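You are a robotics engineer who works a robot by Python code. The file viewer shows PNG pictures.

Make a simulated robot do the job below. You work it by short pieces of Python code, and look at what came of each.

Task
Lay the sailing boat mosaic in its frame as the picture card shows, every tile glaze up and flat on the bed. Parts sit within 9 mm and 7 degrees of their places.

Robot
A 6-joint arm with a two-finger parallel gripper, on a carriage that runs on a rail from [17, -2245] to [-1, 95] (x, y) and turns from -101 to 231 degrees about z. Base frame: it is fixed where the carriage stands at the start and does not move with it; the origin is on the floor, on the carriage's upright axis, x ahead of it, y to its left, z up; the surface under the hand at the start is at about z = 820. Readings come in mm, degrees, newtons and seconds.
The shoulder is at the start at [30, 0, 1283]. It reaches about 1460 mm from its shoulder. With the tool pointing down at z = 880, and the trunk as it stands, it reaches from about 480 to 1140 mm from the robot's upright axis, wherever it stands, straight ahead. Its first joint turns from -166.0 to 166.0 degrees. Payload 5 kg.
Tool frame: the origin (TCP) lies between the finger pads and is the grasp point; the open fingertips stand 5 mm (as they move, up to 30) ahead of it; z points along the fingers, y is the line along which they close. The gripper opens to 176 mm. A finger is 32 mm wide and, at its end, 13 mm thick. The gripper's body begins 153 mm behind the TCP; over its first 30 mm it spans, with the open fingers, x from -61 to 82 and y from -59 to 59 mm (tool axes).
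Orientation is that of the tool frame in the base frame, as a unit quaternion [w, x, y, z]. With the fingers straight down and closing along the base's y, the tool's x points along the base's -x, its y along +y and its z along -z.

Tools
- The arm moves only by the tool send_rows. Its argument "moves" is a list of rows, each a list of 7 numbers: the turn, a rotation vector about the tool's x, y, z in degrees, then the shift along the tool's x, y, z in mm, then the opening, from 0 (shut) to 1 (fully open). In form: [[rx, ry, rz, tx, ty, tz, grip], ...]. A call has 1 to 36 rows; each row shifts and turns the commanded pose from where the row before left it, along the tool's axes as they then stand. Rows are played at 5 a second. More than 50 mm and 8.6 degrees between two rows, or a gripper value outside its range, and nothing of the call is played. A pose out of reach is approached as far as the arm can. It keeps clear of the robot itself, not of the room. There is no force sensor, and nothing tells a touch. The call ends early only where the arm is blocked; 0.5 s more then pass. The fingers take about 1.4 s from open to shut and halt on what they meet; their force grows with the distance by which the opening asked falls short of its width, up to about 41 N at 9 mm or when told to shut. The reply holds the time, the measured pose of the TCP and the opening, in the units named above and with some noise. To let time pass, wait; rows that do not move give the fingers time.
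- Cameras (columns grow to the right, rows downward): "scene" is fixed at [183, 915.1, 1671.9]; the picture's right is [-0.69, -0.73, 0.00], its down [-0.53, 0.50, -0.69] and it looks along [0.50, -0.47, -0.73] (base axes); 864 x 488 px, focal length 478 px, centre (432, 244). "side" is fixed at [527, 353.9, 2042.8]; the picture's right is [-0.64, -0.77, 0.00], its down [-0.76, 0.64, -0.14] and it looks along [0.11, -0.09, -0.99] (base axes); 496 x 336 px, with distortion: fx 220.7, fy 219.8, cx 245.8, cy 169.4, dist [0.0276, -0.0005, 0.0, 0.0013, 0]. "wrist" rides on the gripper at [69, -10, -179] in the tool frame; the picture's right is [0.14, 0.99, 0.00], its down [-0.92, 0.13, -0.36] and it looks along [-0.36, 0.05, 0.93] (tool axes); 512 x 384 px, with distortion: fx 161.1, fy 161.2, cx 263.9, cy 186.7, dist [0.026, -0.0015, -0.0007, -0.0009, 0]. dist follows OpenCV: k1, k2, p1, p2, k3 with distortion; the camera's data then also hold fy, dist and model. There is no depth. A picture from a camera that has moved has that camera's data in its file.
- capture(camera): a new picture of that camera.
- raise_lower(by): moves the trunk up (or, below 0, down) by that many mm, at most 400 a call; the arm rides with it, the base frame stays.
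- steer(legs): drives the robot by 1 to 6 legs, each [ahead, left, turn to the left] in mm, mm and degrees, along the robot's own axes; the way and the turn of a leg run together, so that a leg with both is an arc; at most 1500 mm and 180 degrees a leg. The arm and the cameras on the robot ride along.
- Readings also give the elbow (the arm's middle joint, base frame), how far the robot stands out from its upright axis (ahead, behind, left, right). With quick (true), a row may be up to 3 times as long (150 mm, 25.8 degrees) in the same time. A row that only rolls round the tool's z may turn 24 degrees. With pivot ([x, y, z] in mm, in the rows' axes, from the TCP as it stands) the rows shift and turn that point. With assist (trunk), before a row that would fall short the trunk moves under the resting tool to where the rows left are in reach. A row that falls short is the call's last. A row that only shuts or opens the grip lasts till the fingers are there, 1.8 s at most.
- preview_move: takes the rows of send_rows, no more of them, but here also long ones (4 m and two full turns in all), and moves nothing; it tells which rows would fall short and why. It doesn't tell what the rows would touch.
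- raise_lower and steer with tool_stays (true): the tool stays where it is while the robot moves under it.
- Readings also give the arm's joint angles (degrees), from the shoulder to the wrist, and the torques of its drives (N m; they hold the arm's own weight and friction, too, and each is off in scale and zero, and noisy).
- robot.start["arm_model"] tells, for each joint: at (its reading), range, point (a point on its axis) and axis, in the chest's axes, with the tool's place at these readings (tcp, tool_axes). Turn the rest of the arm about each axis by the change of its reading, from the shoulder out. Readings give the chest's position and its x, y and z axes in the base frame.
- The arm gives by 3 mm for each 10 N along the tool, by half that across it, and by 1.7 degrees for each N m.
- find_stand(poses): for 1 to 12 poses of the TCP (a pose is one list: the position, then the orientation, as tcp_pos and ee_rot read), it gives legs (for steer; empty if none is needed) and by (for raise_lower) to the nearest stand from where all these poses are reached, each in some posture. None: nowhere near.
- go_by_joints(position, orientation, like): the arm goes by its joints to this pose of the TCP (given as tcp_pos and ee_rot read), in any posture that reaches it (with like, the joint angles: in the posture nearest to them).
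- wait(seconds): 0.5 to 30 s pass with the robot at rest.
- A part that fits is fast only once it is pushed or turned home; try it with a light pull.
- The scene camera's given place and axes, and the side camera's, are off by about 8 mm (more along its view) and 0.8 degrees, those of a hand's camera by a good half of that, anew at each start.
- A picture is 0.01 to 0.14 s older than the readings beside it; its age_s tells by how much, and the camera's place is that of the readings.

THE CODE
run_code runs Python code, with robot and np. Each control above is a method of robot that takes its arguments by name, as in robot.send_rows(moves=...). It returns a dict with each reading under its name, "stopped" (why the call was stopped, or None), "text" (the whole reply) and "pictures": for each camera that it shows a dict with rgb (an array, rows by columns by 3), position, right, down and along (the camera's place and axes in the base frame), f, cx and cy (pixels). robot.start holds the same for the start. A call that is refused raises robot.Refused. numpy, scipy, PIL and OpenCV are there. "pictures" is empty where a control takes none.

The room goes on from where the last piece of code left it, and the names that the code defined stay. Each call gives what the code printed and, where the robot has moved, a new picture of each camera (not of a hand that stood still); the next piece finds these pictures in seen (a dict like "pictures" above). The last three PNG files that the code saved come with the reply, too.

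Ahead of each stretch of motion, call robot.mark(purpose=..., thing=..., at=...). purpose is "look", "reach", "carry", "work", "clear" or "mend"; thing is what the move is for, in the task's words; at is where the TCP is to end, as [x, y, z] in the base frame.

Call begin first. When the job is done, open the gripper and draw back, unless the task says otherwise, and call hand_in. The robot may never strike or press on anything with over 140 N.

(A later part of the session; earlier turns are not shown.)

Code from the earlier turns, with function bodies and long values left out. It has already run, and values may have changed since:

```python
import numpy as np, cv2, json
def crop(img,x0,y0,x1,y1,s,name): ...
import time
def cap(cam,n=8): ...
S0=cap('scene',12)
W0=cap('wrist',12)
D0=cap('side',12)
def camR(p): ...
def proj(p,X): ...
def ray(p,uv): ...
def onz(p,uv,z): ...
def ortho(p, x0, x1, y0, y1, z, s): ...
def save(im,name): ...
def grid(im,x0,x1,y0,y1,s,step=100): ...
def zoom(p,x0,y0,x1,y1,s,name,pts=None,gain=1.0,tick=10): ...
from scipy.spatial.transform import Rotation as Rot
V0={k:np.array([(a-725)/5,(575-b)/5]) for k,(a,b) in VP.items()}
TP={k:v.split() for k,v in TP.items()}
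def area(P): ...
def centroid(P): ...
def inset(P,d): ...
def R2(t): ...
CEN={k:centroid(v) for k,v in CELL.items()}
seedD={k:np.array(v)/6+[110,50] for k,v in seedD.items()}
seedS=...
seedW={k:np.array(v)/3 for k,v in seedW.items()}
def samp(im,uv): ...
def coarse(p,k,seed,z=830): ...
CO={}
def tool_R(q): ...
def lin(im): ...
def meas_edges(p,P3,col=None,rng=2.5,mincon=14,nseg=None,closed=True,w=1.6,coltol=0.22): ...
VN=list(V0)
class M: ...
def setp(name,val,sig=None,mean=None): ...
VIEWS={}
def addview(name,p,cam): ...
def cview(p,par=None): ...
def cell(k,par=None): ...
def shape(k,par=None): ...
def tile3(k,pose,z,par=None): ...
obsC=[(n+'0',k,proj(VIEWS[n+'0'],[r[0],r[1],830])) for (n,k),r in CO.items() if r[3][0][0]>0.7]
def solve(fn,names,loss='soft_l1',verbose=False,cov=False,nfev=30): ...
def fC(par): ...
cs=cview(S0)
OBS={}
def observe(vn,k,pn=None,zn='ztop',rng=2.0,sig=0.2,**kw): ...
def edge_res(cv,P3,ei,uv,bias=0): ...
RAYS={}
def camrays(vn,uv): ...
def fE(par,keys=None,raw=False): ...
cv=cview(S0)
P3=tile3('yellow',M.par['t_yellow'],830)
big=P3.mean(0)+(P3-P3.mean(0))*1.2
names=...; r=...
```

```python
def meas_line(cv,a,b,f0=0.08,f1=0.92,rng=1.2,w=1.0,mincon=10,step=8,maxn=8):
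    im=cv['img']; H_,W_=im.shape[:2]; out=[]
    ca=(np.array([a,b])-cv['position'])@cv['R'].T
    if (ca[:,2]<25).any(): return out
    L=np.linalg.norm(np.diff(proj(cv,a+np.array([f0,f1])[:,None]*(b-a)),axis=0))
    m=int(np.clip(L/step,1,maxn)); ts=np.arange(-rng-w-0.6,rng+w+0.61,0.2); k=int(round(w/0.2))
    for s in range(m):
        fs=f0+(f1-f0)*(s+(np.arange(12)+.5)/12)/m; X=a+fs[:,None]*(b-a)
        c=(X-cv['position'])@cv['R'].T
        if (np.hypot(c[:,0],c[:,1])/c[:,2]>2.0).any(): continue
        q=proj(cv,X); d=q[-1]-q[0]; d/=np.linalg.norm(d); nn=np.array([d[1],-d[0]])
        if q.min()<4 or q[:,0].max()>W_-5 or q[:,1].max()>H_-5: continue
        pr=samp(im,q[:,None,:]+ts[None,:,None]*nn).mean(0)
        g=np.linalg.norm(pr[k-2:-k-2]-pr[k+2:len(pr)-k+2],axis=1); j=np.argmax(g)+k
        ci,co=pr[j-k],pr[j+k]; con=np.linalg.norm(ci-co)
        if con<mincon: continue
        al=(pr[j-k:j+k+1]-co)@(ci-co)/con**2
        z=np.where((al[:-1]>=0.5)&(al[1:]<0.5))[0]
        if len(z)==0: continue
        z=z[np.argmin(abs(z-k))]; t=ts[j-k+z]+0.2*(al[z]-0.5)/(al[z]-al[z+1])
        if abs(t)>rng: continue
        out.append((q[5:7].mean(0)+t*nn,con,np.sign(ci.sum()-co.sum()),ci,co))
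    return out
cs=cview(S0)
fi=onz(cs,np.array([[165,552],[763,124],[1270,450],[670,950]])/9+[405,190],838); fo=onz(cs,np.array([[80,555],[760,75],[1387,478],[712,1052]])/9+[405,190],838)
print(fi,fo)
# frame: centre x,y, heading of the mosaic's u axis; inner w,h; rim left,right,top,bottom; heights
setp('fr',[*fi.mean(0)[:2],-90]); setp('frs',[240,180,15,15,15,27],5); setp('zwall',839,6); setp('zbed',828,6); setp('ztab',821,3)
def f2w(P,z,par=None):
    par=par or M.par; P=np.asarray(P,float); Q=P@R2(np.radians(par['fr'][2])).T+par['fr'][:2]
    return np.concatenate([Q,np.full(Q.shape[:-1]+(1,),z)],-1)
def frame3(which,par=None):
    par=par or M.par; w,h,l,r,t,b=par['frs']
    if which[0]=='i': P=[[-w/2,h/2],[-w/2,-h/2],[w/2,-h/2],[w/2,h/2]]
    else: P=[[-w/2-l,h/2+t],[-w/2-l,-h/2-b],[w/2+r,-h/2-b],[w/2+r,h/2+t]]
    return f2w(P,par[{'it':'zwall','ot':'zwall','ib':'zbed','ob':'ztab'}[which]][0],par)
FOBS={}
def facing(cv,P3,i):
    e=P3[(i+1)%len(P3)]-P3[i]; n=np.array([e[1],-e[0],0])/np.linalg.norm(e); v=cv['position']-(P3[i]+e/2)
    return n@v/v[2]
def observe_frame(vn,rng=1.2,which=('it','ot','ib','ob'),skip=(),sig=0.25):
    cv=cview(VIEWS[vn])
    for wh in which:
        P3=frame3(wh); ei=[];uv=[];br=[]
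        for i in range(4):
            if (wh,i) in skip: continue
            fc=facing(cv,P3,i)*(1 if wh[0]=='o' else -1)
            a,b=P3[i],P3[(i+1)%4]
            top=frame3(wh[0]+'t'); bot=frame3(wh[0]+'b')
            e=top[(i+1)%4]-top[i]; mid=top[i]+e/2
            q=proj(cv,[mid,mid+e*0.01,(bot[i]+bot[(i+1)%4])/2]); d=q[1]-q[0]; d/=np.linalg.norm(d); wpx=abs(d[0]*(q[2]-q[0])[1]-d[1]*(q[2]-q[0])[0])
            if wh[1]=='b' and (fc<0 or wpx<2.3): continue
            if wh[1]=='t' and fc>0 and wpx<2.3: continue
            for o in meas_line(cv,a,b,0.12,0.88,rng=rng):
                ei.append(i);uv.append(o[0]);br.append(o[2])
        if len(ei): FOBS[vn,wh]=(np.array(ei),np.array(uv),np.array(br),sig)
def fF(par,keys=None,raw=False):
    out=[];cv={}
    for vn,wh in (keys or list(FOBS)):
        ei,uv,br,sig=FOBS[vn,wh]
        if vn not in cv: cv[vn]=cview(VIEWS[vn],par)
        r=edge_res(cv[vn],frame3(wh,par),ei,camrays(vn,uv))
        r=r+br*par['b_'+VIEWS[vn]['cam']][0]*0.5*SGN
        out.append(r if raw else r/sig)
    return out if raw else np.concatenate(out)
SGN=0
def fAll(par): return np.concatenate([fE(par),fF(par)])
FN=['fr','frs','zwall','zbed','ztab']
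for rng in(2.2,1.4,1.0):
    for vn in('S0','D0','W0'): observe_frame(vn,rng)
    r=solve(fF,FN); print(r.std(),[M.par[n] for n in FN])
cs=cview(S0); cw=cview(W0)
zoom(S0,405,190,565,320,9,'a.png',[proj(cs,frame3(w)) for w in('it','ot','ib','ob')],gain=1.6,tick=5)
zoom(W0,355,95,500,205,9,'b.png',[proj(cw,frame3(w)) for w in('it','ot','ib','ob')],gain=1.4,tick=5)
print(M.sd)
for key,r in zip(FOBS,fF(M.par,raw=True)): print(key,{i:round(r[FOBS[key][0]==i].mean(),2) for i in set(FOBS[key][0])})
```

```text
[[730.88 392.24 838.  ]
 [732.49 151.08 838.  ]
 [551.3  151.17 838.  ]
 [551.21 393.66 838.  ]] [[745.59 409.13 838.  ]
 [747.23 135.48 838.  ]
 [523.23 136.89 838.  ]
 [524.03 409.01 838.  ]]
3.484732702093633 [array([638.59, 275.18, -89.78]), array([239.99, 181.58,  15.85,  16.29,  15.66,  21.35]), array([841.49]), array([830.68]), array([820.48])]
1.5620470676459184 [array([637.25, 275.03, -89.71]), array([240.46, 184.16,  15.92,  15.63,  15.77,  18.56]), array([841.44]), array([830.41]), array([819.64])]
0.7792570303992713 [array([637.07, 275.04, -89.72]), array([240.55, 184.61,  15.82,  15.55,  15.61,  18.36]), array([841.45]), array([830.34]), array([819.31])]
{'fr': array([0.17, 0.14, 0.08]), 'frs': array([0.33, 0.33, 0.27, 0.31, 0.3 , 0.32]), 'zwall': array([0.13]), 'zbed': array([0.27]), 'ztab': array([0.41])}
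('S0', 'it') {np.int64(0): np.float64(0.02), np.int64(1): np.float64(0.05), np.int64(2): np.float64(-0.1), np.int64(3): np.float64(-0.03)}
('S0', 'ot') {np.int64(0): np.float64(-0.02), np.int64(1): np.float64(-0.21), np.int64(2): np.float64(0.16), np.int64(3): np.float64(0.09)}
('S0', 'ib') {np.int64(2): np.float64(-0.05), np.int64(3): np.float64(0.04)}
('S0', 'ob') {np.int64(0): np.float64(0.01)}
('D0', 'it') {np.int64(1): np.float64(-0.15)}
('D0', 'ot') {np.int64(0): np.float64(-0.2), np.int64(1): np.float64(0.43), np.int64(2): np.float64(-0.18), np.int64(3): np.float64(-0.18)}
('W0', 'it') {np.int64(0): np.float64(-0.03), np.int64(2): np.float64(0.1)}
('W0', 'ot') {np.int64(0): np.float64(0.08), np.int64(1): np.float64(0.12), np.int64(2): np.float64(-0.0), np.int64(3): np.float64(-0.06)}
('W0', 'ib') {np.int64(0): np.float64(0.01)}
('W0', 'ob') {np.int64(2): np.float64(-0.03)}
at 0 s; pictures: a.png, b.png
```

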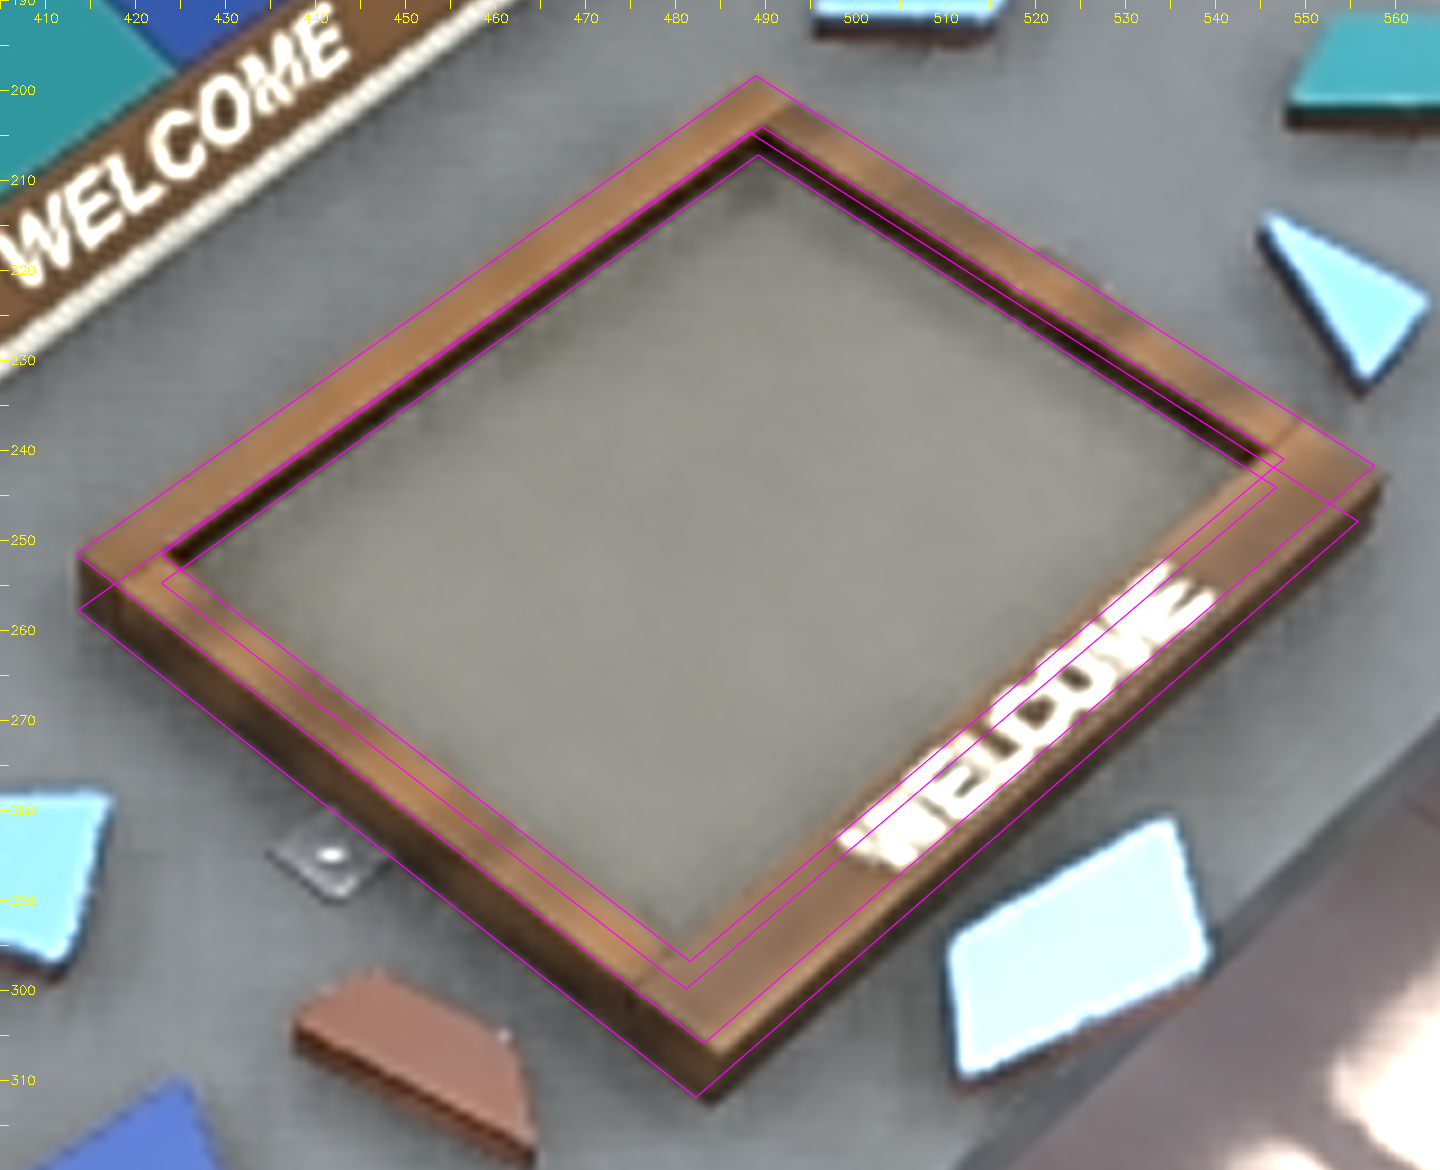

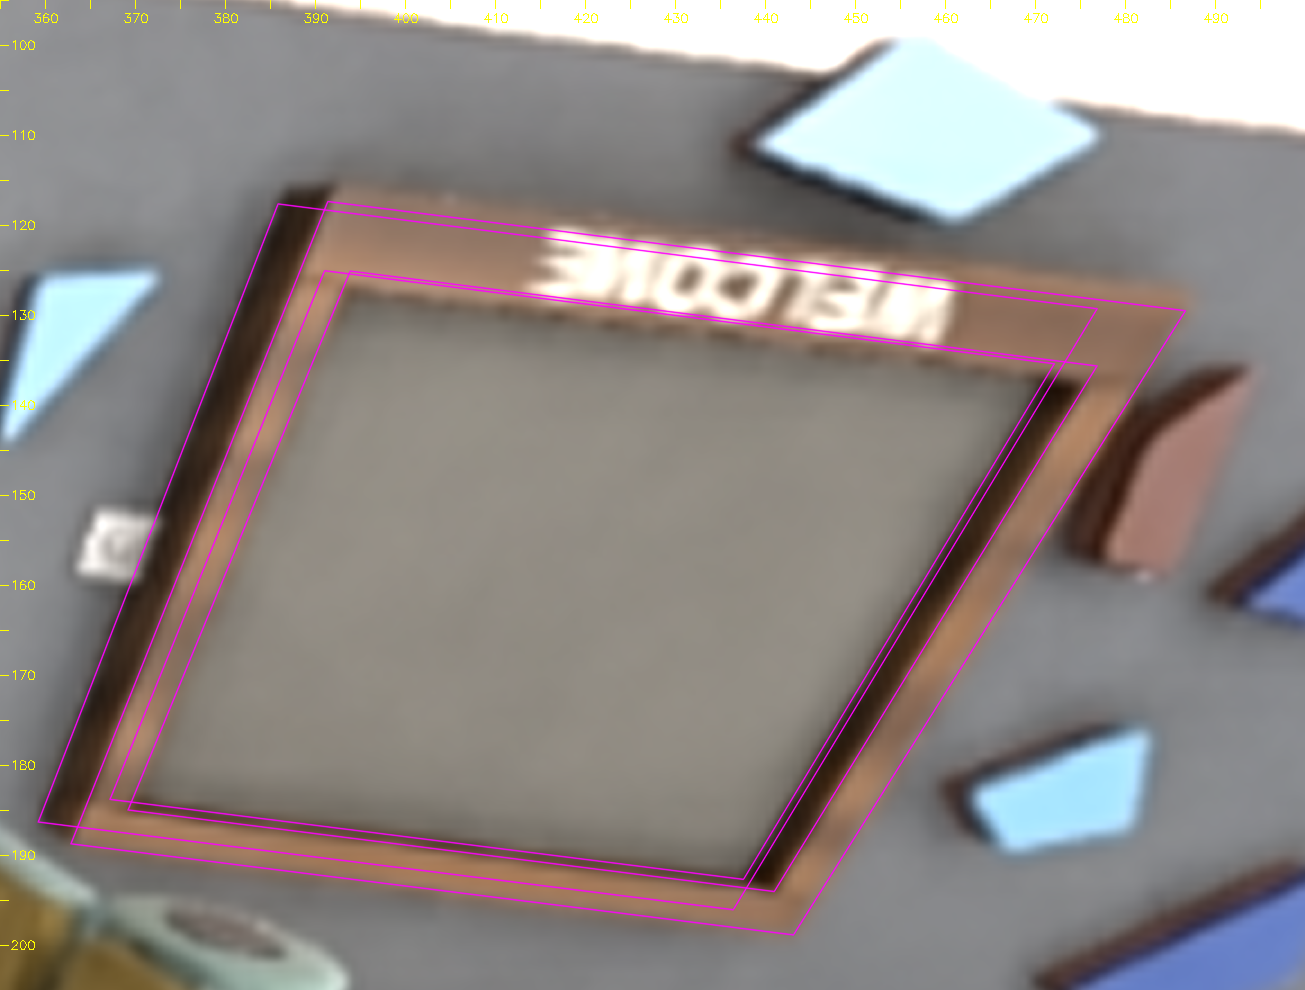

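```python
def observe_frame(vn,rng=1.2,which=('it','ot','ib','ob'),skip=(),sig=0.25,occ=None):
    cv=cview(VIEWS[vn])
    for wh in which:
        P3=frame3(wh); ei=[];uv=[];br=[]
        FOBS.pop((vn,wh),None)
        for i in range(4):
            if (wh,i) in skip: continue
            fc=facing(cv,P3,i)*(1 if wh[0]=='o' else -1)
            a,b=P3[i],P3[(i+1)%4]
            top=frame3(wh[0]+'t'); bot=frame3(wh[0]+'b')
            e=top[(i+1)%4]-top[i]; mid=top[i]+e/2
            q=proj(cv,[mid,mid+e*0.01,(bot[i]+bot[(i+1)%4])/2]); d=q[1]-q[0]; d/=np.linalg.norm(d); wpx=abs(d[0]*(q[2]-q[0])[1]-d[1]*(q[2]-q[0])[0])
            if wh[1]=='b' and (fc<0 or wpx<2.3): continue
            if wh[1]=='t' and fc>0 and 0.5<wpx<2.3: continue
            for f0,f1 in ([(0.06,0.2),(0.8,0.94)] if i==1 and wh[1]=='t' else [(0.1,0.9)]):
              for o in meas_line(cv,a,b,f0,f1,rng=rng):
                if occ is not None and occ(o[0]): continue
                ei.append(i);uv.append(o[0]);br.append(o[2])
        if len(ei): FOBS[vn,wh]=(np.array(ei),np.array(uv),np.array(br),sig)
M.par['fr'][0]=639; M.par['frs'][1]=180.5; M.par['frs'][5]=27
for rng in(1.8,1.2,1.0):
    for vn in('S0','D0','W0'): observe_frame(vn,rng)
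    r=solve(fF,FN); print(r.std(),[M.par[n] for n in FN])
cs=cview(S0); cw=cview(W0); cd=cview(D0)
# tile thickness from the lower edges
for vn,sd in(('S0',seedS),('W0',seedW)):
  cv=cview(VIEWS[vn]); zs=[]
  for k in sd:
    P3=tile3(k,M.par['t_'+k],M.par['ztop'][0]-10)
    for i in range(len(P3)):
        if facing(cv,P3,i)>0.8:
            for o in meas_line(cv,P3[i],P3[(i+1)%len(P3)],0.2,0.8,rng=1.2):
                if o[4].sum()<100 and o[3].sum()<100: continue
                zz=np.array([-16,-4.]); rr=[edge_res(cv,tile3(k,M.par['t_'+k],M.par['ztop'][0]+z),np.array([i]),camrays(vn,o[0][None]))[0] for z in zz]
                zs.append(zz[0]-rr[0]*(zz[1]-zz[0])/(rr[1]-rr[0]))
  print(vn,np.round(zs,1),np.median(zs))
def tri(obs):
    A=np.zeros((3,3));b=np.zeros(3)
    for cv,uv in obs:
        d=ray(cv,np.array(uv,float)); d/=np.linalg.norm(d); Pm=np.eye(3)-np.outer(d,d); A+=Pm; b+=Pm@cv['position']
    return np.linalg.solve(A,b)
s6=lambda x,y:np.array([x,y])/6+[310,70]-0.42; d6=lambda x,y:np.array([x,y])/6+[110,50]
CARD=np.array([tri([(cs,s6(*a)),(cd,d6(*b))]) for a,b in(((73,398),(325,555)),((747,45),(678,247)),((978,678),(813,486)),((408,1095),(535,742)))])
print('card',CARD)
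print('card foot',onz(cs,s6(108,875),820),onz(cw,np.array([990,748])/3,820))
print('table',onz(cd,[d6(33,797),d6(950,52),d6(1382,497),d6(443,1316)],820))
print('post foot',tri([(cs,(266,99)),(cd,d6(142,375))]),tri([(cs,(236,111)),(cd,d6(60,438))]))
zoom(S0,0,0,864,488,1.8,'a.png',tick=20,gain=1.2)
zoom(D0,0,0,496,336,3,'b.png',tick=20)
```

```text
0.7349766726744136 [array([639.18, 275.  , -89.7 ]), array([240.66, 180.48,  15.87,  15.55,  15.64,  27.52]), array([841.48]), array([830.23]), array([819.48])]
0.7257230073179166 [array([639.22, 275.  , -89.71]), array([240.75, 180.57,  15.79,  15.5 ,  15.45,  27.51]), array([841.47]), array([830.22]), array([819.45])]
0.6251623924183417 [array([639.22, 274.98, -89.71]), array([240.81, 180.63,  15.78,  15.43,  15.45,  27.46]), array([841.45]), array([830.19]), array([819.42])]
S0 [-13.8 -13.8 -12.6] -13.789862331453548
W0 [-13.1] -13.114239228958338
card [[ 964.53  471.12 1082.57]
 [ 982.31  113.96 1082.65]
 [ 833.59  105.35  822.86]
 [ 814.01  463.78  823.43]]
card foot [1006.26  473.72  820.  ] [1027.93  118.83  820.  ]
table [[1074.68  847.22  820.  ]
 [1087.47 -291.09  820.  ]
 [ 473.25 -298.06  820.  ]
 [ 469.53  842.07  820.  ]]
post foot [1156.58  488.23 1096.8 ] [1156.04  563.91 1097.26]
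at 0 s; pictures: a.png, b.png
```

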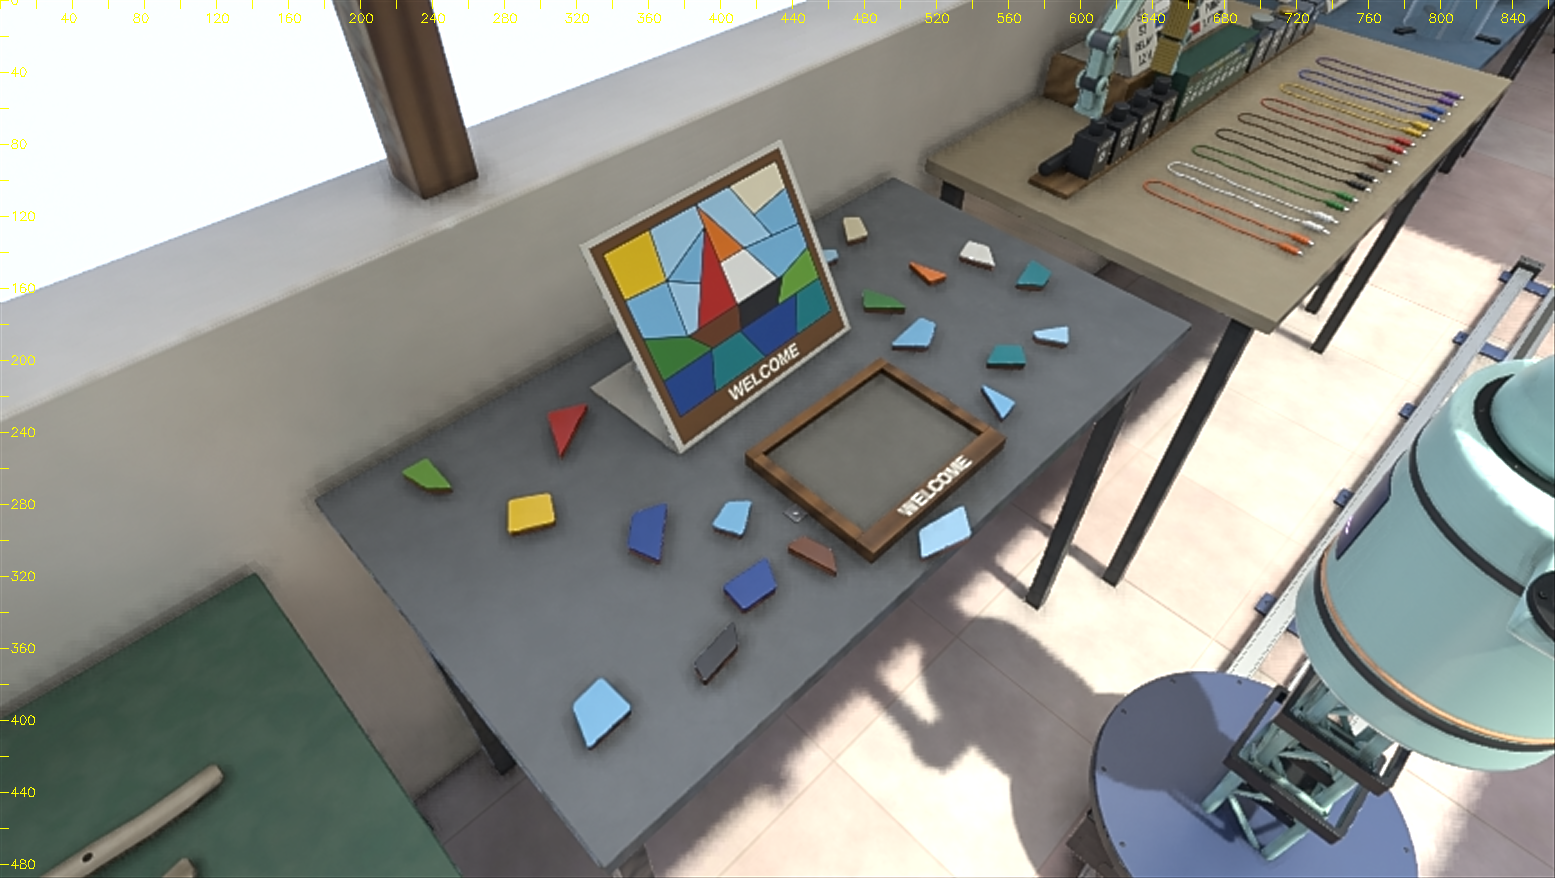

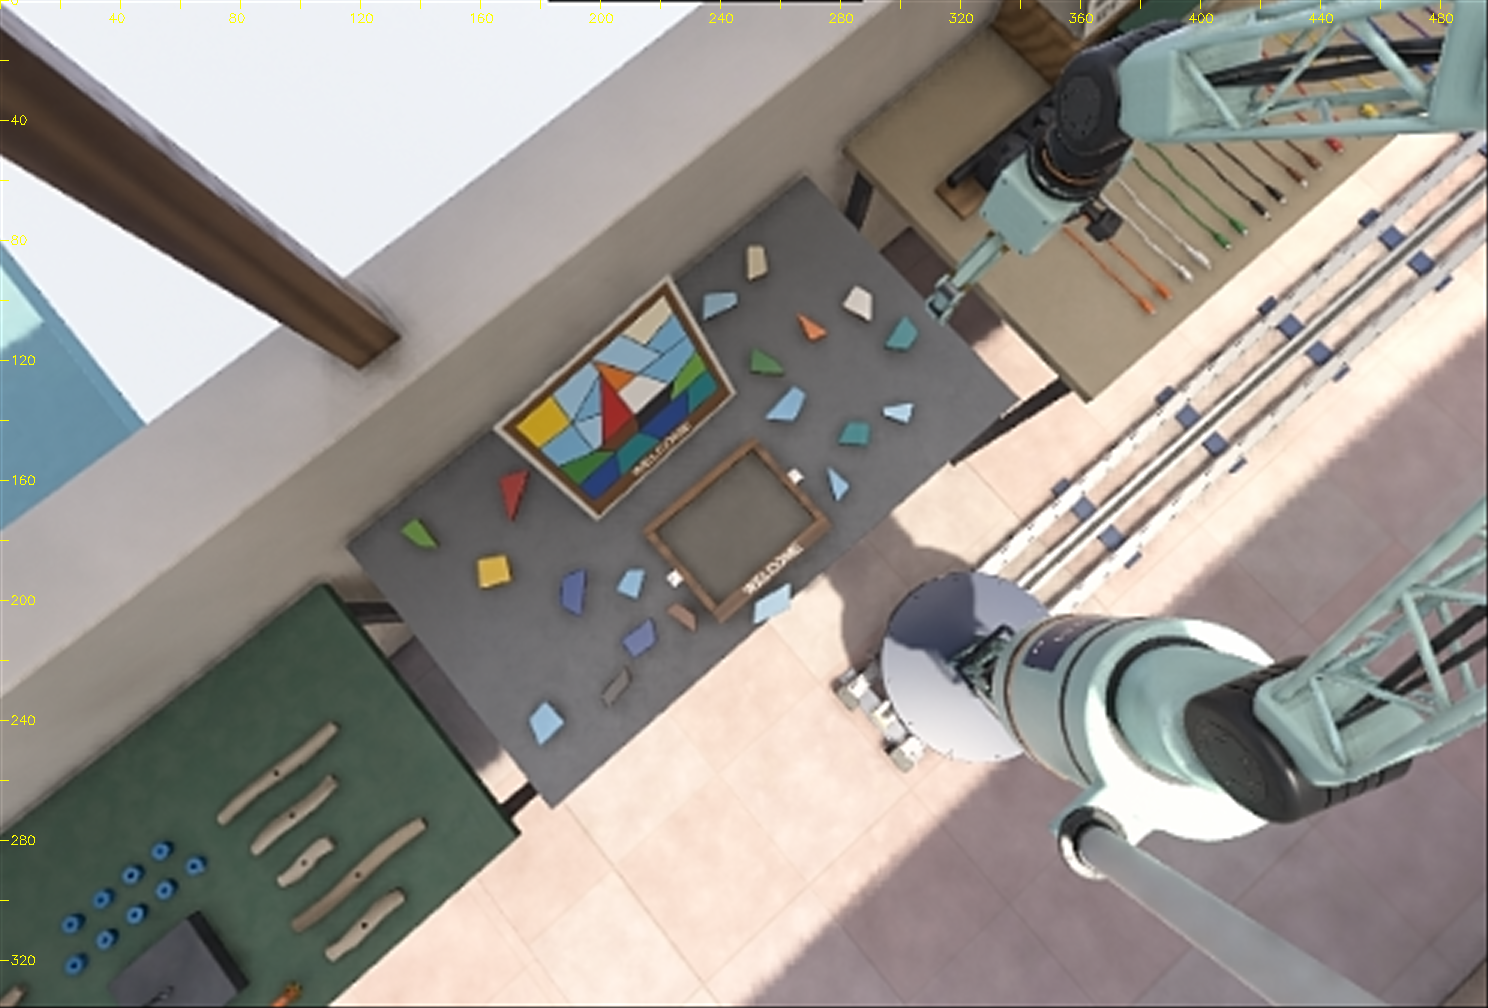

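```python
print('sill edge',onz(cs,np.array([[20,412],[430,228],[800,65]])/1.8,1097))
T0=np.array(robot.start['tcp_pos']); RT0=tool_R(robot.start['ee_rot'])
def box(x0,x1,y0,y1,z): return np.array([[x0,y0,z],[x1,y0,z],[x1,y1,z],[x0,y1,z]],float)
bx=[box(-61,61,-59,59,-153),box(-61,61,-59,59,-240),box(-16,16,88,101,5),box(-16,16,-88,-101,5),np.array([[69,-10,-179.]]),np.array([[0,0,-333.]])]
zoom(D0,295,10,395,120,11,'a.png',[proj(cd,T0+b@RT0.T) for b in bx],gain=1.2,tick=5)
zoom(W0,100,140,420,290,4.5,'b.png',[proj(cw,T0+b@RT0.T) for b in bx[2:4]],gain=1.4,tick=5)
def Rdown(psi,lean=0):
    # psi=0: tool x along -X; lean: about the tool's y
    return Rot.from_euler('z',psi,degrees=True).as_matrix()@np.diag([-1.,1,-1])@Rot.from_euler('y',lean,degrees=True).as_matrix()
def quat(R): q=Rot.from_matrix(R).as_quat(); return [float(q[3]),float(q[0]),float(q[1]),float(q[2])]
for ln in(0,5,8,10,12,15,18):
    R=Rdown(12,ln)
    try: print(ln,R[:,2],robot.find_stand(poses=[[*(np.array([1010,728,826])-30*R[:,2]).tolist(),*quat(R)]])['text'])
    except Exception as e: print(ln,e)
```

```text
sill edge [[1080.3  1022.44 1097.  ]
 [1095.57  590.17 1097.  ]
 [1110.73  -51.98 1097.  ]]
0 [ 0.  0. -1.] legs: None
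by: None
5 [-0.09 -0.02 -1.  ] legs: None
by: None
8 [-0.14 -0.03 -0.99] legs: None
by: None
10 [-0.17 -0.04 -0.98] legs: None
by: None
12 [-0.2  -0.04 -0.98] legs: None
by: None
15 [-0.25 -0.05 -0.97] legs: None
by: None
18 [-0.3  -0.06 -0.95] legs: None
by: None
at 0 s; pictures: scene, wrist, side, a.png, b.png
```

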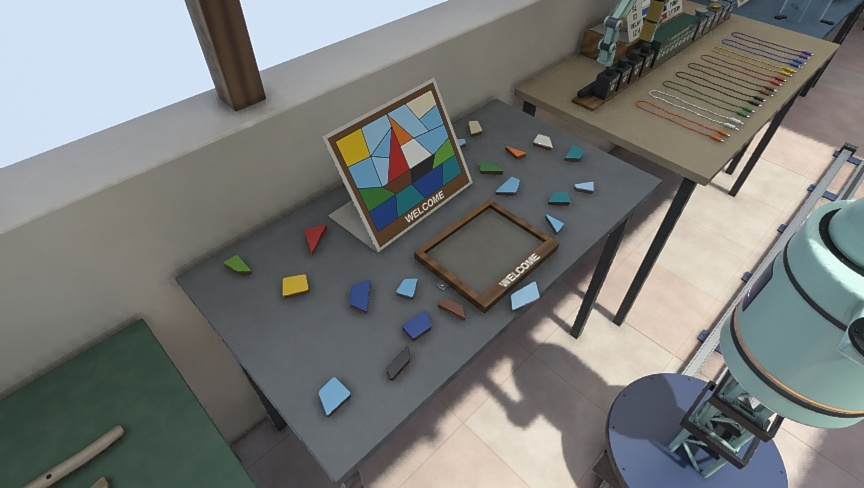

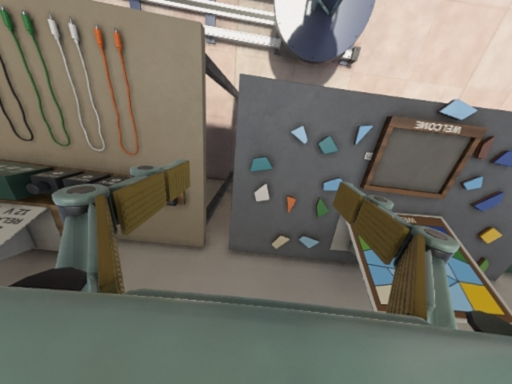

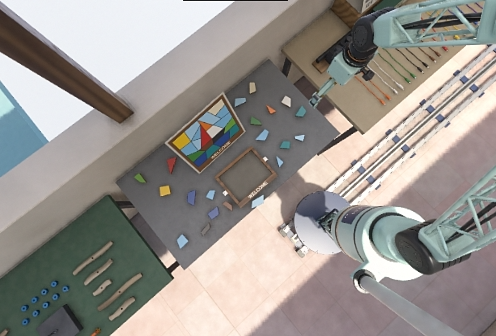

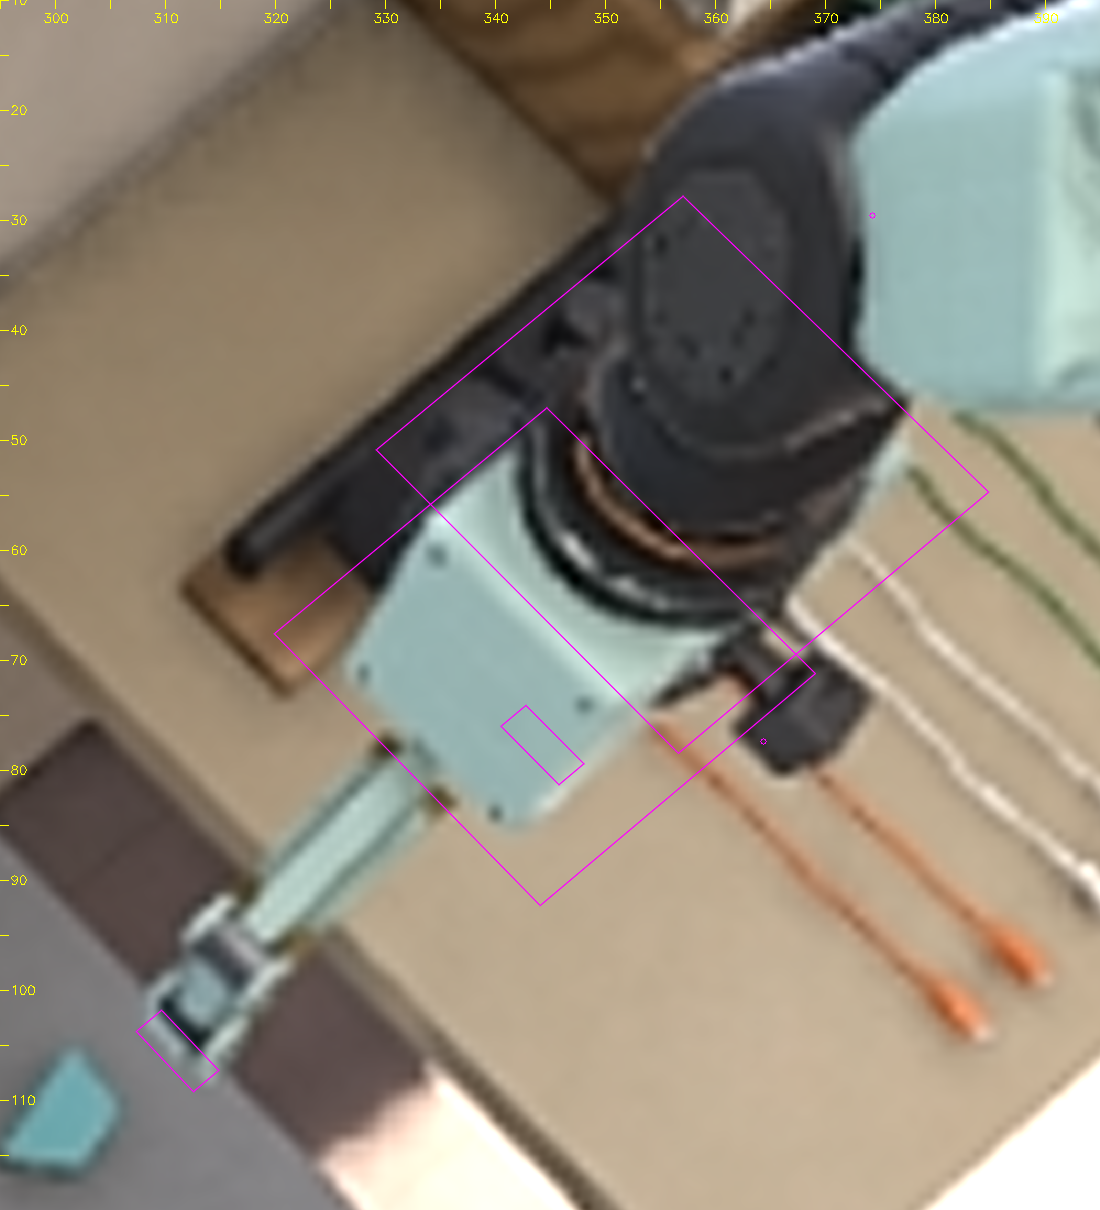

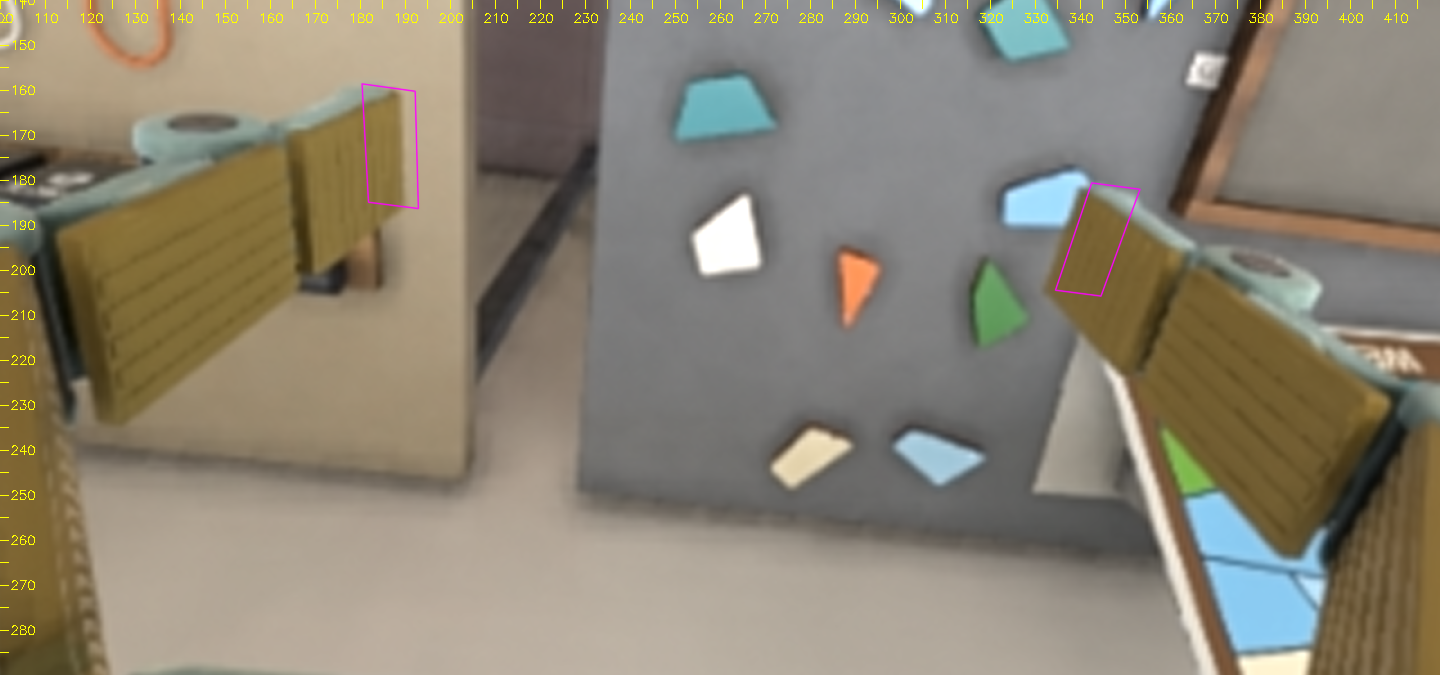

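```python
for ln in(-5,-7,-8,-10,-12,-15,-18):
    R=Rdown(12,ln)
    try: print(ln,R[:,2],robot.find_stand(poses=[[*(np.array([1010,728,826])-30*R[:,2]).tolist(),*quat(R)]])['text'].replace('\n',' '))
    except Exception as e: print(ln,e)
def clipx(P,x0,x1):
    def cl(P,f):
        o=[]
        for a,b in zip(P,np.roll(P,-1,0)):
            fa,fb=f(a),f(b)
            if fa>=0:o.append(a)
            if fa*fb<0:o.append(a+(b-a)*fa/(fa-fb))
        return np.array(o)
    P=cl(P,lambda p:p[0]-x0)
    return cl(P,lambda p:x1-p[0]) if len(P) else P
def grasp_geo(k,i,s,hw=15):
    """edge i flush with a pad; s: pad centre along the edge from the tile's centre"""
    P=shape(k); e=P[(i+1)%len(P)]-P[i]; an=np.arctan2(e[1],e[0]); Q=P@R2(an)   # edge along +x, tile above
    y0=Q[i,1]; a,b=max(Q[i,0],s-hw),min(Q[(i+1)%len(P),0],s+hw)
    C=clipx(Q,s-hw,s+hw)
    if len(C)<3 or b-a<8: return None
    y1=C[:,1].max(); top=C[C[:,1]>y1-0.35]; t0,t1=top[:,0].min(),top[:,0].max()
    wedge=0; xc=(t0+t1)/2
    if t1-t0<8 and np.min(np.linalg.norm(Q-[xc,y1],axis=1))>2.5:
        for j in range(len(Q)):
            A,B=Q[j],Q[(j+1)%len(Q)]
            if B[0]<=xc<=A[0]: sl=(A[1]-B[1])/(A[0]-B[0]); wedge=np.degrees(np.arctan(sl))
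    marg=min(t1,b)-max(t0,a) if t1-t0>=8 else min(xc-a,b-xc)
    if t1-t0>=8: marg/=2
    vm=min(xc-(s-hw),s+hw-xc)
    cen=np.array([s,(y0+y1)/2])@R2(an).T
    return dict(k=k,i=i,s=s,an=np.degrees(an),w=y1-y0,cen=cen,marg=marg,wedge=wedge,par=t1-t0>=8,xc=xc,ab=(a,b),full=Q[:,1].max()-y0)
GR={}
for k in TP:
    GR[k]=[]
    for i in range(len(TP[k])):
        best=None
        for s in np.arange(-30,30.1,1):
            g=grasp_geo(k,i,s)
            if g is None or abs(g['wedge'])>3: continue
            g['off']=abs(s if g['par'] else (g['xc']+s)/2)
            g['q']=min(g['marg'],9)-0.3*g['off']-0.02*abs(s)
            if best is None or g['q']>best['q']: best=g
        if best and best['marg']>1.5: GR[k].append(best)
    print(k.ljust(8),' | '.join(f"{TP[k][g['i']]}{TP[k][(g['i']+1)%len(TP[k])]} an{g['an']:.0f} s{g['s']:.0f} w{g['w']:.0f} m{g['marg']:.0f} xc{g['xc']:.0f}{' par' if g['par'] else ''}" for g in GR[k]))
```

```text
-5 [ 0.09  0.02 -1.  ] legs: None by: None
-7 [ 0.12  0.03 -0.99] legs: None by: None
-8 [ 0.14  0.03 -0.99] legs: None by: None
-10 [ 0.17  0.04 -0.98] legs: None by: None
-12 [ 0.2   0.04 -0.98] legs: None by: None
-15 [ 0.25  0.05 -0.97] legs: None by: None
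-18 [ 0.3   0.06 -0.95] legs: [[-0.7, 90.9, 0.0]] by: -100.0
yellow   BA an84 s11 w55 m6 xc20 | ATL an-180 s-14 w49 m6 xc-23
skyTL    AB an-96 s1 w62 m13 xc-1 | BE an23 s-10 w43 m10 xc-15
skytri   EB an-157 s1 w29 m9 xc7
skyslim  BH an-94 s-5 w34 m9 xc-11 | HG an3 s0 w57 m6 xc-9 | GF an57 s6 w38 m3 xc18 | FB an151 s2 w51 m11 xc-2
skyL     CI an-90 s-11 w49 m4 xc-22 | IH an-25 s7 w53 m9 xc13 | HB an86 s-26 w47 m2 xc-13
red      EG an-123 s9 w45 m10 xc14
orange   LD an120 s-6 w28 m9 xc-12
white    JR an0 s5 w46 m10 xc-0 par | RL an120 s-1 w52 m10 xc-6 | LK an179 s19 w47 m10 xc14 par
skypar   DL an-60 s-17 w40 m9 xc-23 | LO an-6 s-4 w62 m5 xc4
cream    MN an-67 s2 w62 m11 xc-2 | TRM an180 s15 w36 m9 xc21
skyR     NO an-65 s-3 w50 m9 xc-9 | OQ an-5 s8 w39 m4 xc19 | QP an90 s5 w51 m9 xc11 | PN an-170 s-9 w39 m7 xc-17
skypent  LR an-60 s-1 w65 m6 xc7 | QL an174 s5 w43 m9 xc11
lgreen   TS an-166 s-16 w34 m9 xc-22
dgreen   HI an155 s9 w41 m9 xc15
brown    WV an-0 s0 w22 m15 xc-0 par | VJ an73 s1 w64 m4 xc-1 | JH an-180 s0 w22 m15 xc-0 par
black    VU an0 s0 w22 m15 xc0 par | SJ an180 s0 w22 m15 xc0 par
navyL    BLZ1b an0 s-15 w39 m14 xc-14 par | Z1bZ1 an68 s1 w59 m9 xc7 | Z1X an179 s-7 w39 m14 xc-6 par
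tealM    Z1Z1b an-112 s-2 w68 m10 xc3 | Z1bZ2b an-0 s0 w39 m15 xc0 par | Z2bZ2 an113 s2 w68 m11 xc-2 | Z2Z1 an-180 s0 w39 m15 xc0 par
navyM    Z2Z2b an-67 s-2 w78 m8 xc2 | Z2bZ3b an0 s0 w39 m15 xc0 par | Z3bZ3 an64 s3 w77 m6 xc-3 | Z3Z2 an180 s0 w39 m15 xc0 par
tealR    Z3Z3b an-116 s1 w50 m10 xc6
at 0 s; pictures: scene, wrist, side
```

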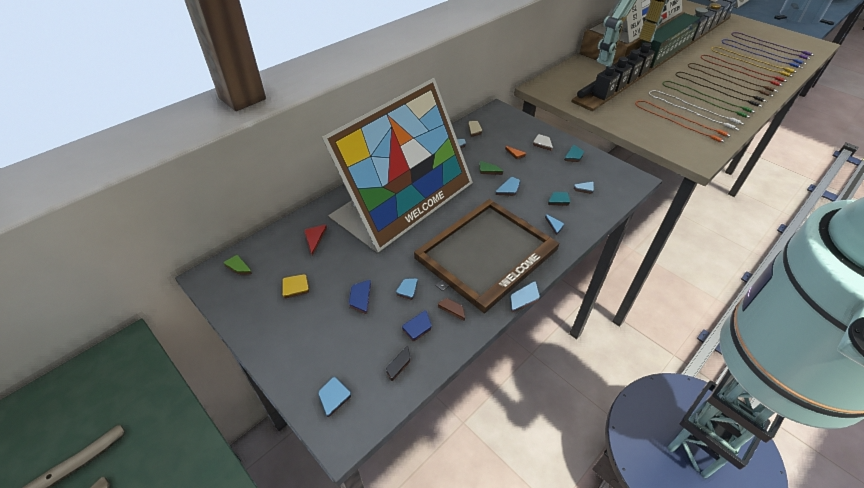

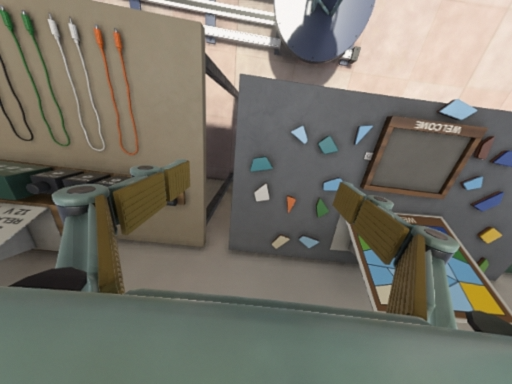

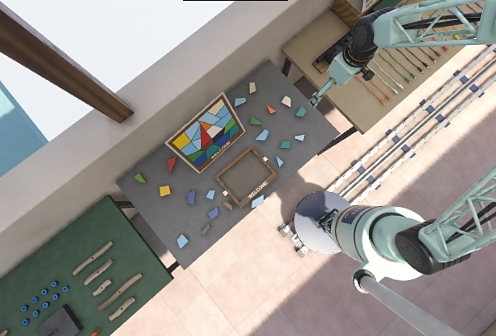

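```python
def rel_row(p0,R0,p1,R1,g):
    return [*np.degrees(Rot.from_matrix(R0.T@R1).as_rotvec()).tolist(),*(R0.T@(p1-p0)).tolist(),float(g)]
for ln in(0,-5,-7,-9,-11,-13):
    R=Rdown(12,ln); p=np.array([1024,728-93,826])-30*R[:,2]
    pm=np.array([650,450,950.]); Rm=Rdown(12)
    r=robot.preview_move(moves=[rel_row(T0,RT0,pm,Rm,1),rel_row(pm,Rm,p,R,1)])
    print(ln,r['text'])
```

```text
0 would fall short: row 2 (row 2: the arm is stretched; short by 58.0 mm and 0.0 degrees; no clear posture reaches the last pose from here; it does with the tool turned by [25.0, -16.0, 0.0] degrees about the base axes; with assist the robot looks for a place from which the rows are in reach)
-5 would fall short: row 2 (row 2: the arm is stretched; short by 33.0 mm and 0.0 degrees; no clear posture reaches the last pose from here; it does with the tool turned by [25.0, -16.0, 2.0] degrees about the base axes; with assist the robot looks for a place from which the rows are in reach)
-7 would fall short: row 2 (row 2: the arm is stretched; short by 21.0 mm and 0.0 degrees; no clear posture reaches the last pose from here; it does with the tool turned by [25.0, -16.0, 3.0] degrees about the base axes; with assist the robot looks for a place from which the rows are in reach)
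-9 would fall short: row 2 (row 2: the arm is stretched; short by 8.0 mm and 0.0 degrees; no clear posture reaches the last pose from here; it does with the tool turned by [25.0, -16.0, 3.0] degrees about the base axes; with assist the robot looks for a place from which the rows are in reach)
-11 every row is in reach
-13 every row is in reach
at 0 s; pictures: scene, wrist, side
```

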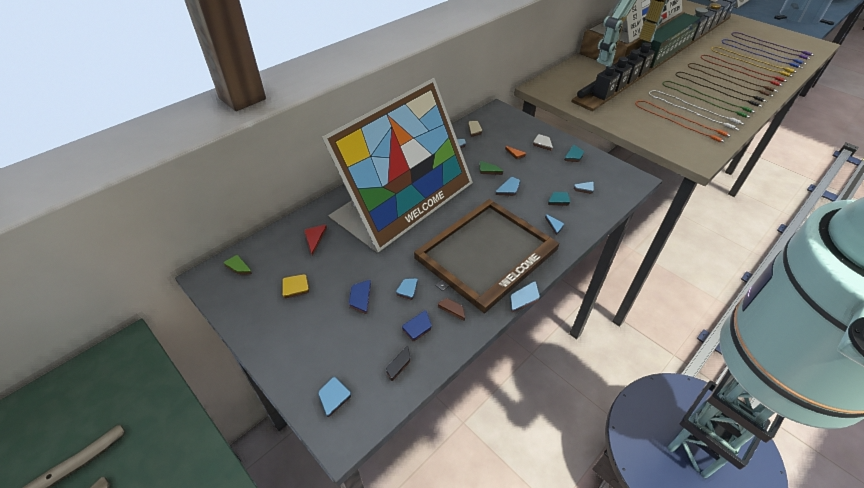

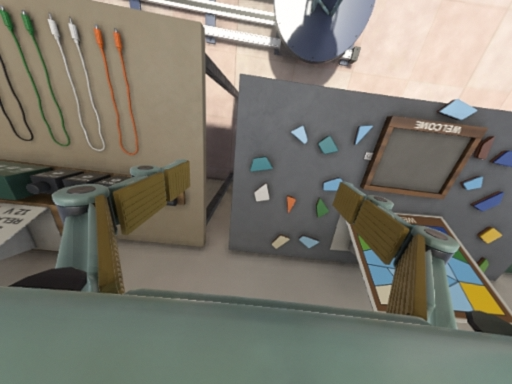

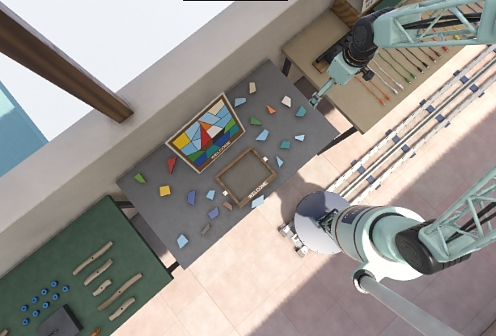

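```python
def segdist(P,Q):
    a=Q[None]; e=(np.roll(Q,-1,0)-Q)[None]; d=P[:,None]-a
    t=np.clip((d*e).sum(-1)/(e*e).sum(-1),0,1); return np.linalg.norm(d-t[...,None]*e,axis=-1).min()
def sep(P,Q):
    def one(P,Q):
        e=np.roll(P,-1,0)-P; n=np.stack([e[:,1],-e[:,0]],1)/np.linalg.norm(e,axis=1)[:,None]*np.sign(area(P))
        return ((Q@n.T)-(P*n).sum(1)).min(0).max()
    return max(one(P,Q),one(Q,P))
def pdist(P,Q):
    s=sep(P,Q); return s if s<=0 else min(segdist(P,Q),segdist(Q,P))
def feet(g,pose,op=0,th=13):
    """finger footprints for the tile at pose, each finger op mm off the tile"""
    out=[]
    for sg in(-1,1):
        a=sg*(g['w']/2); b=sg*(g['w']/2+op+th)
        F=np.array([[-16,a],[16,a],[16,b],[-16,b]])@R2(np.radians(g['an'])).T+g['cen']
        out.append(F@R2(np.radians(pose[2])).T+pose[:2])
    return out
def tpoly(k,pose=None): return tile3(k,M.par['t_'+k] if pose is None else pose,0)[:,:2]
def home(k): return np.array([*f2w(CEN[k]*M.par['scale'],0)[:2],M.par['fr'][2]])
print('skypar',tpoly('skypar'),frame3('ot')[:,:2])
FO=frame3('ot')[:,:2]
for k in TP:
    for g in GR[k]:
        ft=feet(g,M.par['t_'+k]); ds={j:min(pdist(F,tpoly(j)) for F in ft) for j in TP if j!=k}; ds['frame']=min(pdist(F,FO) for F in ft)
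        j=min(ds,key=ds.get)
        fh=feet(g,home(k),5); ov=[j2 for j2 in TP if j2!=k and min(pdist(F,tpoly(j2,home(j2))) for F in fh)<1]
        FI=frame3('it')[:,:2]; rim=any(cv2.pointPolygonTest(FI.astype(np.float32),tuple(map(float,q)),True)<1 for F in fh for q in F)
        g['ov']=ov; g['rim']=rim; g['room']=ds[j]
        print(k.ljust(8),f"{TP[k][g['i']]}{TP[k][(g['i']+1)%len(TP[k])]:4s} psi {(M.par['t_'+k][2]+g['an']+90)%180-90:5.0f} w{g['w']:.0f} m{g['marg']:.0f} off{g['off']:.0f} room {ds[j]:.0f} ({j}) |",'RIM' if rim else '',ov)
```

```text
skypar [[495.21 268.71]
 [508.01 337.65]
 [480.66 366.06]
 [460.34 298.02]] [[744.29 411.7 ]
 [520.75 410.56]
 [522.13 138.55]
 [745.67 139.69]]
yellow   BA    psi   -32 w55 m6 off15 room 82 (navyM) | RIM ['skyTL']
yellow   ATL   psi    64 w49 m6 off19 room 66 (red) | RIM ['skyTL', 'skytri', 'skyslim', 'skyL']
skyTL    AB    psi   -43 w62 m13 off0 room 38 (cream) | RIM ['yellow', 'red', 'orange', 'skypar']
skyTL    BE    psi    76 w43 m10 off13 room 69 (cream) | RIM ['yellow', 'skytri']
skytri   EB    psi   -29 w29 m9 off4 room 32 (frame) |  ['skyTL', 'skyslim', 'red']
skyslim  BH    psi    60 w34 m9 off8 room 51 (tealR) |  ['skytri', 'skyL', 'red']
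skyslim  HG    psi   -24 w57 m6 off4 room 21 (tealR) |  ['yellow', 'skyTL', 'skytri', 'skyL', 'red', 'dgreen', 'brown']
skyslim  GF    psi    30 w38 m3 off12 room 40 (tealR) |  ['yellow', 'skyTL', 'skytri', 'skyL', 'red']
skyslim  FB    psi   -56 w51 m11 off0 room 24 (tealR) |  ['skyTL', 'skytri', 'skyL', 'dgreen', 'brown']
skyL     CI    psi   -82 w49 m4 off16 room 72 (black) | RIM ['yellow', 'skyTL', 'skytri', 'skyslim']
skyL     IH    psi   -17 w53 m9 off10 room 65 (black) |  ['yellow', 'skyTL', 'skytri', 'skyslim', 'dgreen']
skyL     HB    psi   -86 w47 m2 off20 room 110 (black) | RIM ['skyslim', 'red', 'dgreen', 'brown']
red      EG    psi   -56 w45 m10 off12 room 114 (yellow) |  ['skytri', 'skyslim', 'white', 'brown', 'black']
orange   LD    psi    14 w28 m9 off9 room 51 (white) |  ['skytri', 'red', 'white', 'skypar']
white    JR    psi    19 w46 m10 off5 room 54 (orange) |  ['orange', 'skypar', 'skypent', 'black']
white    RL    psi   -42 w52 m10 off4 room 48 (orange) |  ['red', 'skypar', 'skypent', 'brown', 'black']
white    LK    psi    18 w47 m10 off19 room 51 (orange) |  ['red', 'orange', 'brown', 'black']
skypar   DL    psi    79 w40 m9 off20 room 5 (frame) | RIM ['skyTL', 'skytri', 'red', 'orange', 'cream']
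skypar   LO    psi   -46 w62 m5 off0 room -10 (frame) | RIM ['orange', 'white', 'cream', 'skypent']
cream    MN    psi    73 w62 m11 off0 room 48 (skyTL) | RIM ['skypar', 'skyR']
cream    TRM    psi   -40 w36 m9 off18 room 35 (skyTL) | RIM ['skypar', 'skyR']
skyR     NO    psi    51 w50 m9 off6 room 29 (navyL) | RIM ['skypar', 'cream', 'skypent']
skyR     OQ    psi   -69 w39 m4 off14 room 32 (navyL) | RIM ['cream', 'skypent']
skyR     QP    psi    26 w51 m9 off8 room 29 (frame) | RIM ['skypar', 'cream']
skyR     PN    psi   -54 w39 m7 off13 room 36 (navyL) | RIM ['cream', 'skypent']
skypent  LR    psi    43 w65 m6 off3 room 12 (dgreen) | RIM ['white', 'skyR', 'black']
skypent  QL    psi   -82 w43 m9 off8 room 38 (dgreen) |  ['white', 'skypar', 'skyR', 'lgreen', 'black']
lgreen   TS    psi    13 w34 m9 off19 room 120 (yellow) | RIM ['skypent', 'tealR']
dgreen   HI    psi    19 w41 m9 off12 room 60 (skypent) | RIM ['skyL', 'navyL']
brown    WV    psi    13 w22 m15 off0 room 15 (frame) |  ['skyslim', 'red', 'tealM']
brown    VJ    psi    87 w64 m4 off0 room 26 (frame) |  ['skyslim', 'skyL', 'dgreen', 'black', 'tealM', 'navyM']
brown    JH    psi    14 w22 m15 off0 room 15 (frame) |  ['skyslim', 'red', 'tealM']
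black    VU    psi   -82 w22 m15 off0 room 42 (navyL) |  ['white', 'navyM']
black    SJ    psi   -82 w22 m15 off0 room 42 (navyL) |  ['white', 'navyM']
navyL    BLZ1b  psi    86 w39 m14 off15 room 16 (black) | RIM ['dgreen']
navyL    Z1bZ1   psi   -26 w59 m9 off4 room 26 (black) | RIM ['dgreen', 'tealM']
navyL    Z1X    psi    85 w39 m14 off7 room 35 (skyR) | RIM ['dgreen', 'tealM']
tealM    Z1Z1b  psi    -6 w68 m10 off1 room 46 (white) | RIM ['dgreen', 'brown', 'navyL', 'navyM']
tealM    Z1bZ2b  psi   -74 w39 m15 off0 room 36 (white) | RIM ['brown']
tealM    Z2bZ2   psi    39 w68 m11 off0 room 54 (white) | RIM ['brown', 'black', 'navyL', 'navyM']
tealM    Z2Z1   psi   -74 w39 m15 off0 room 36 (white) | RIM ['brown']
navyM    Z2Z2b  psi    68 w78 m8 off0 room 61 (skyR) | RIM ['lgreen', 'tealM', 'tealR']
navyM    Z2bZ3b  psi   -45 w39 m15 off0 room 48 (skyR) | RIM ['black']
navyM    Z3bZ3   psi    19 w77 m6 off0 room 47 (skyR) | RIM ['brown', 'black', 'tealM', 'tealR']
navyM    Z3Z2   psi   -45 w39 m15 off0 room 48 (skyR) | RIM ['black']
tealR    Z3Z3b  psi   -71 w50 m10 off4 room 45 (skyslim) | RIM ['lgreen', 'navyM']
at 0 s; pictures: none, as the robot has not moved
```

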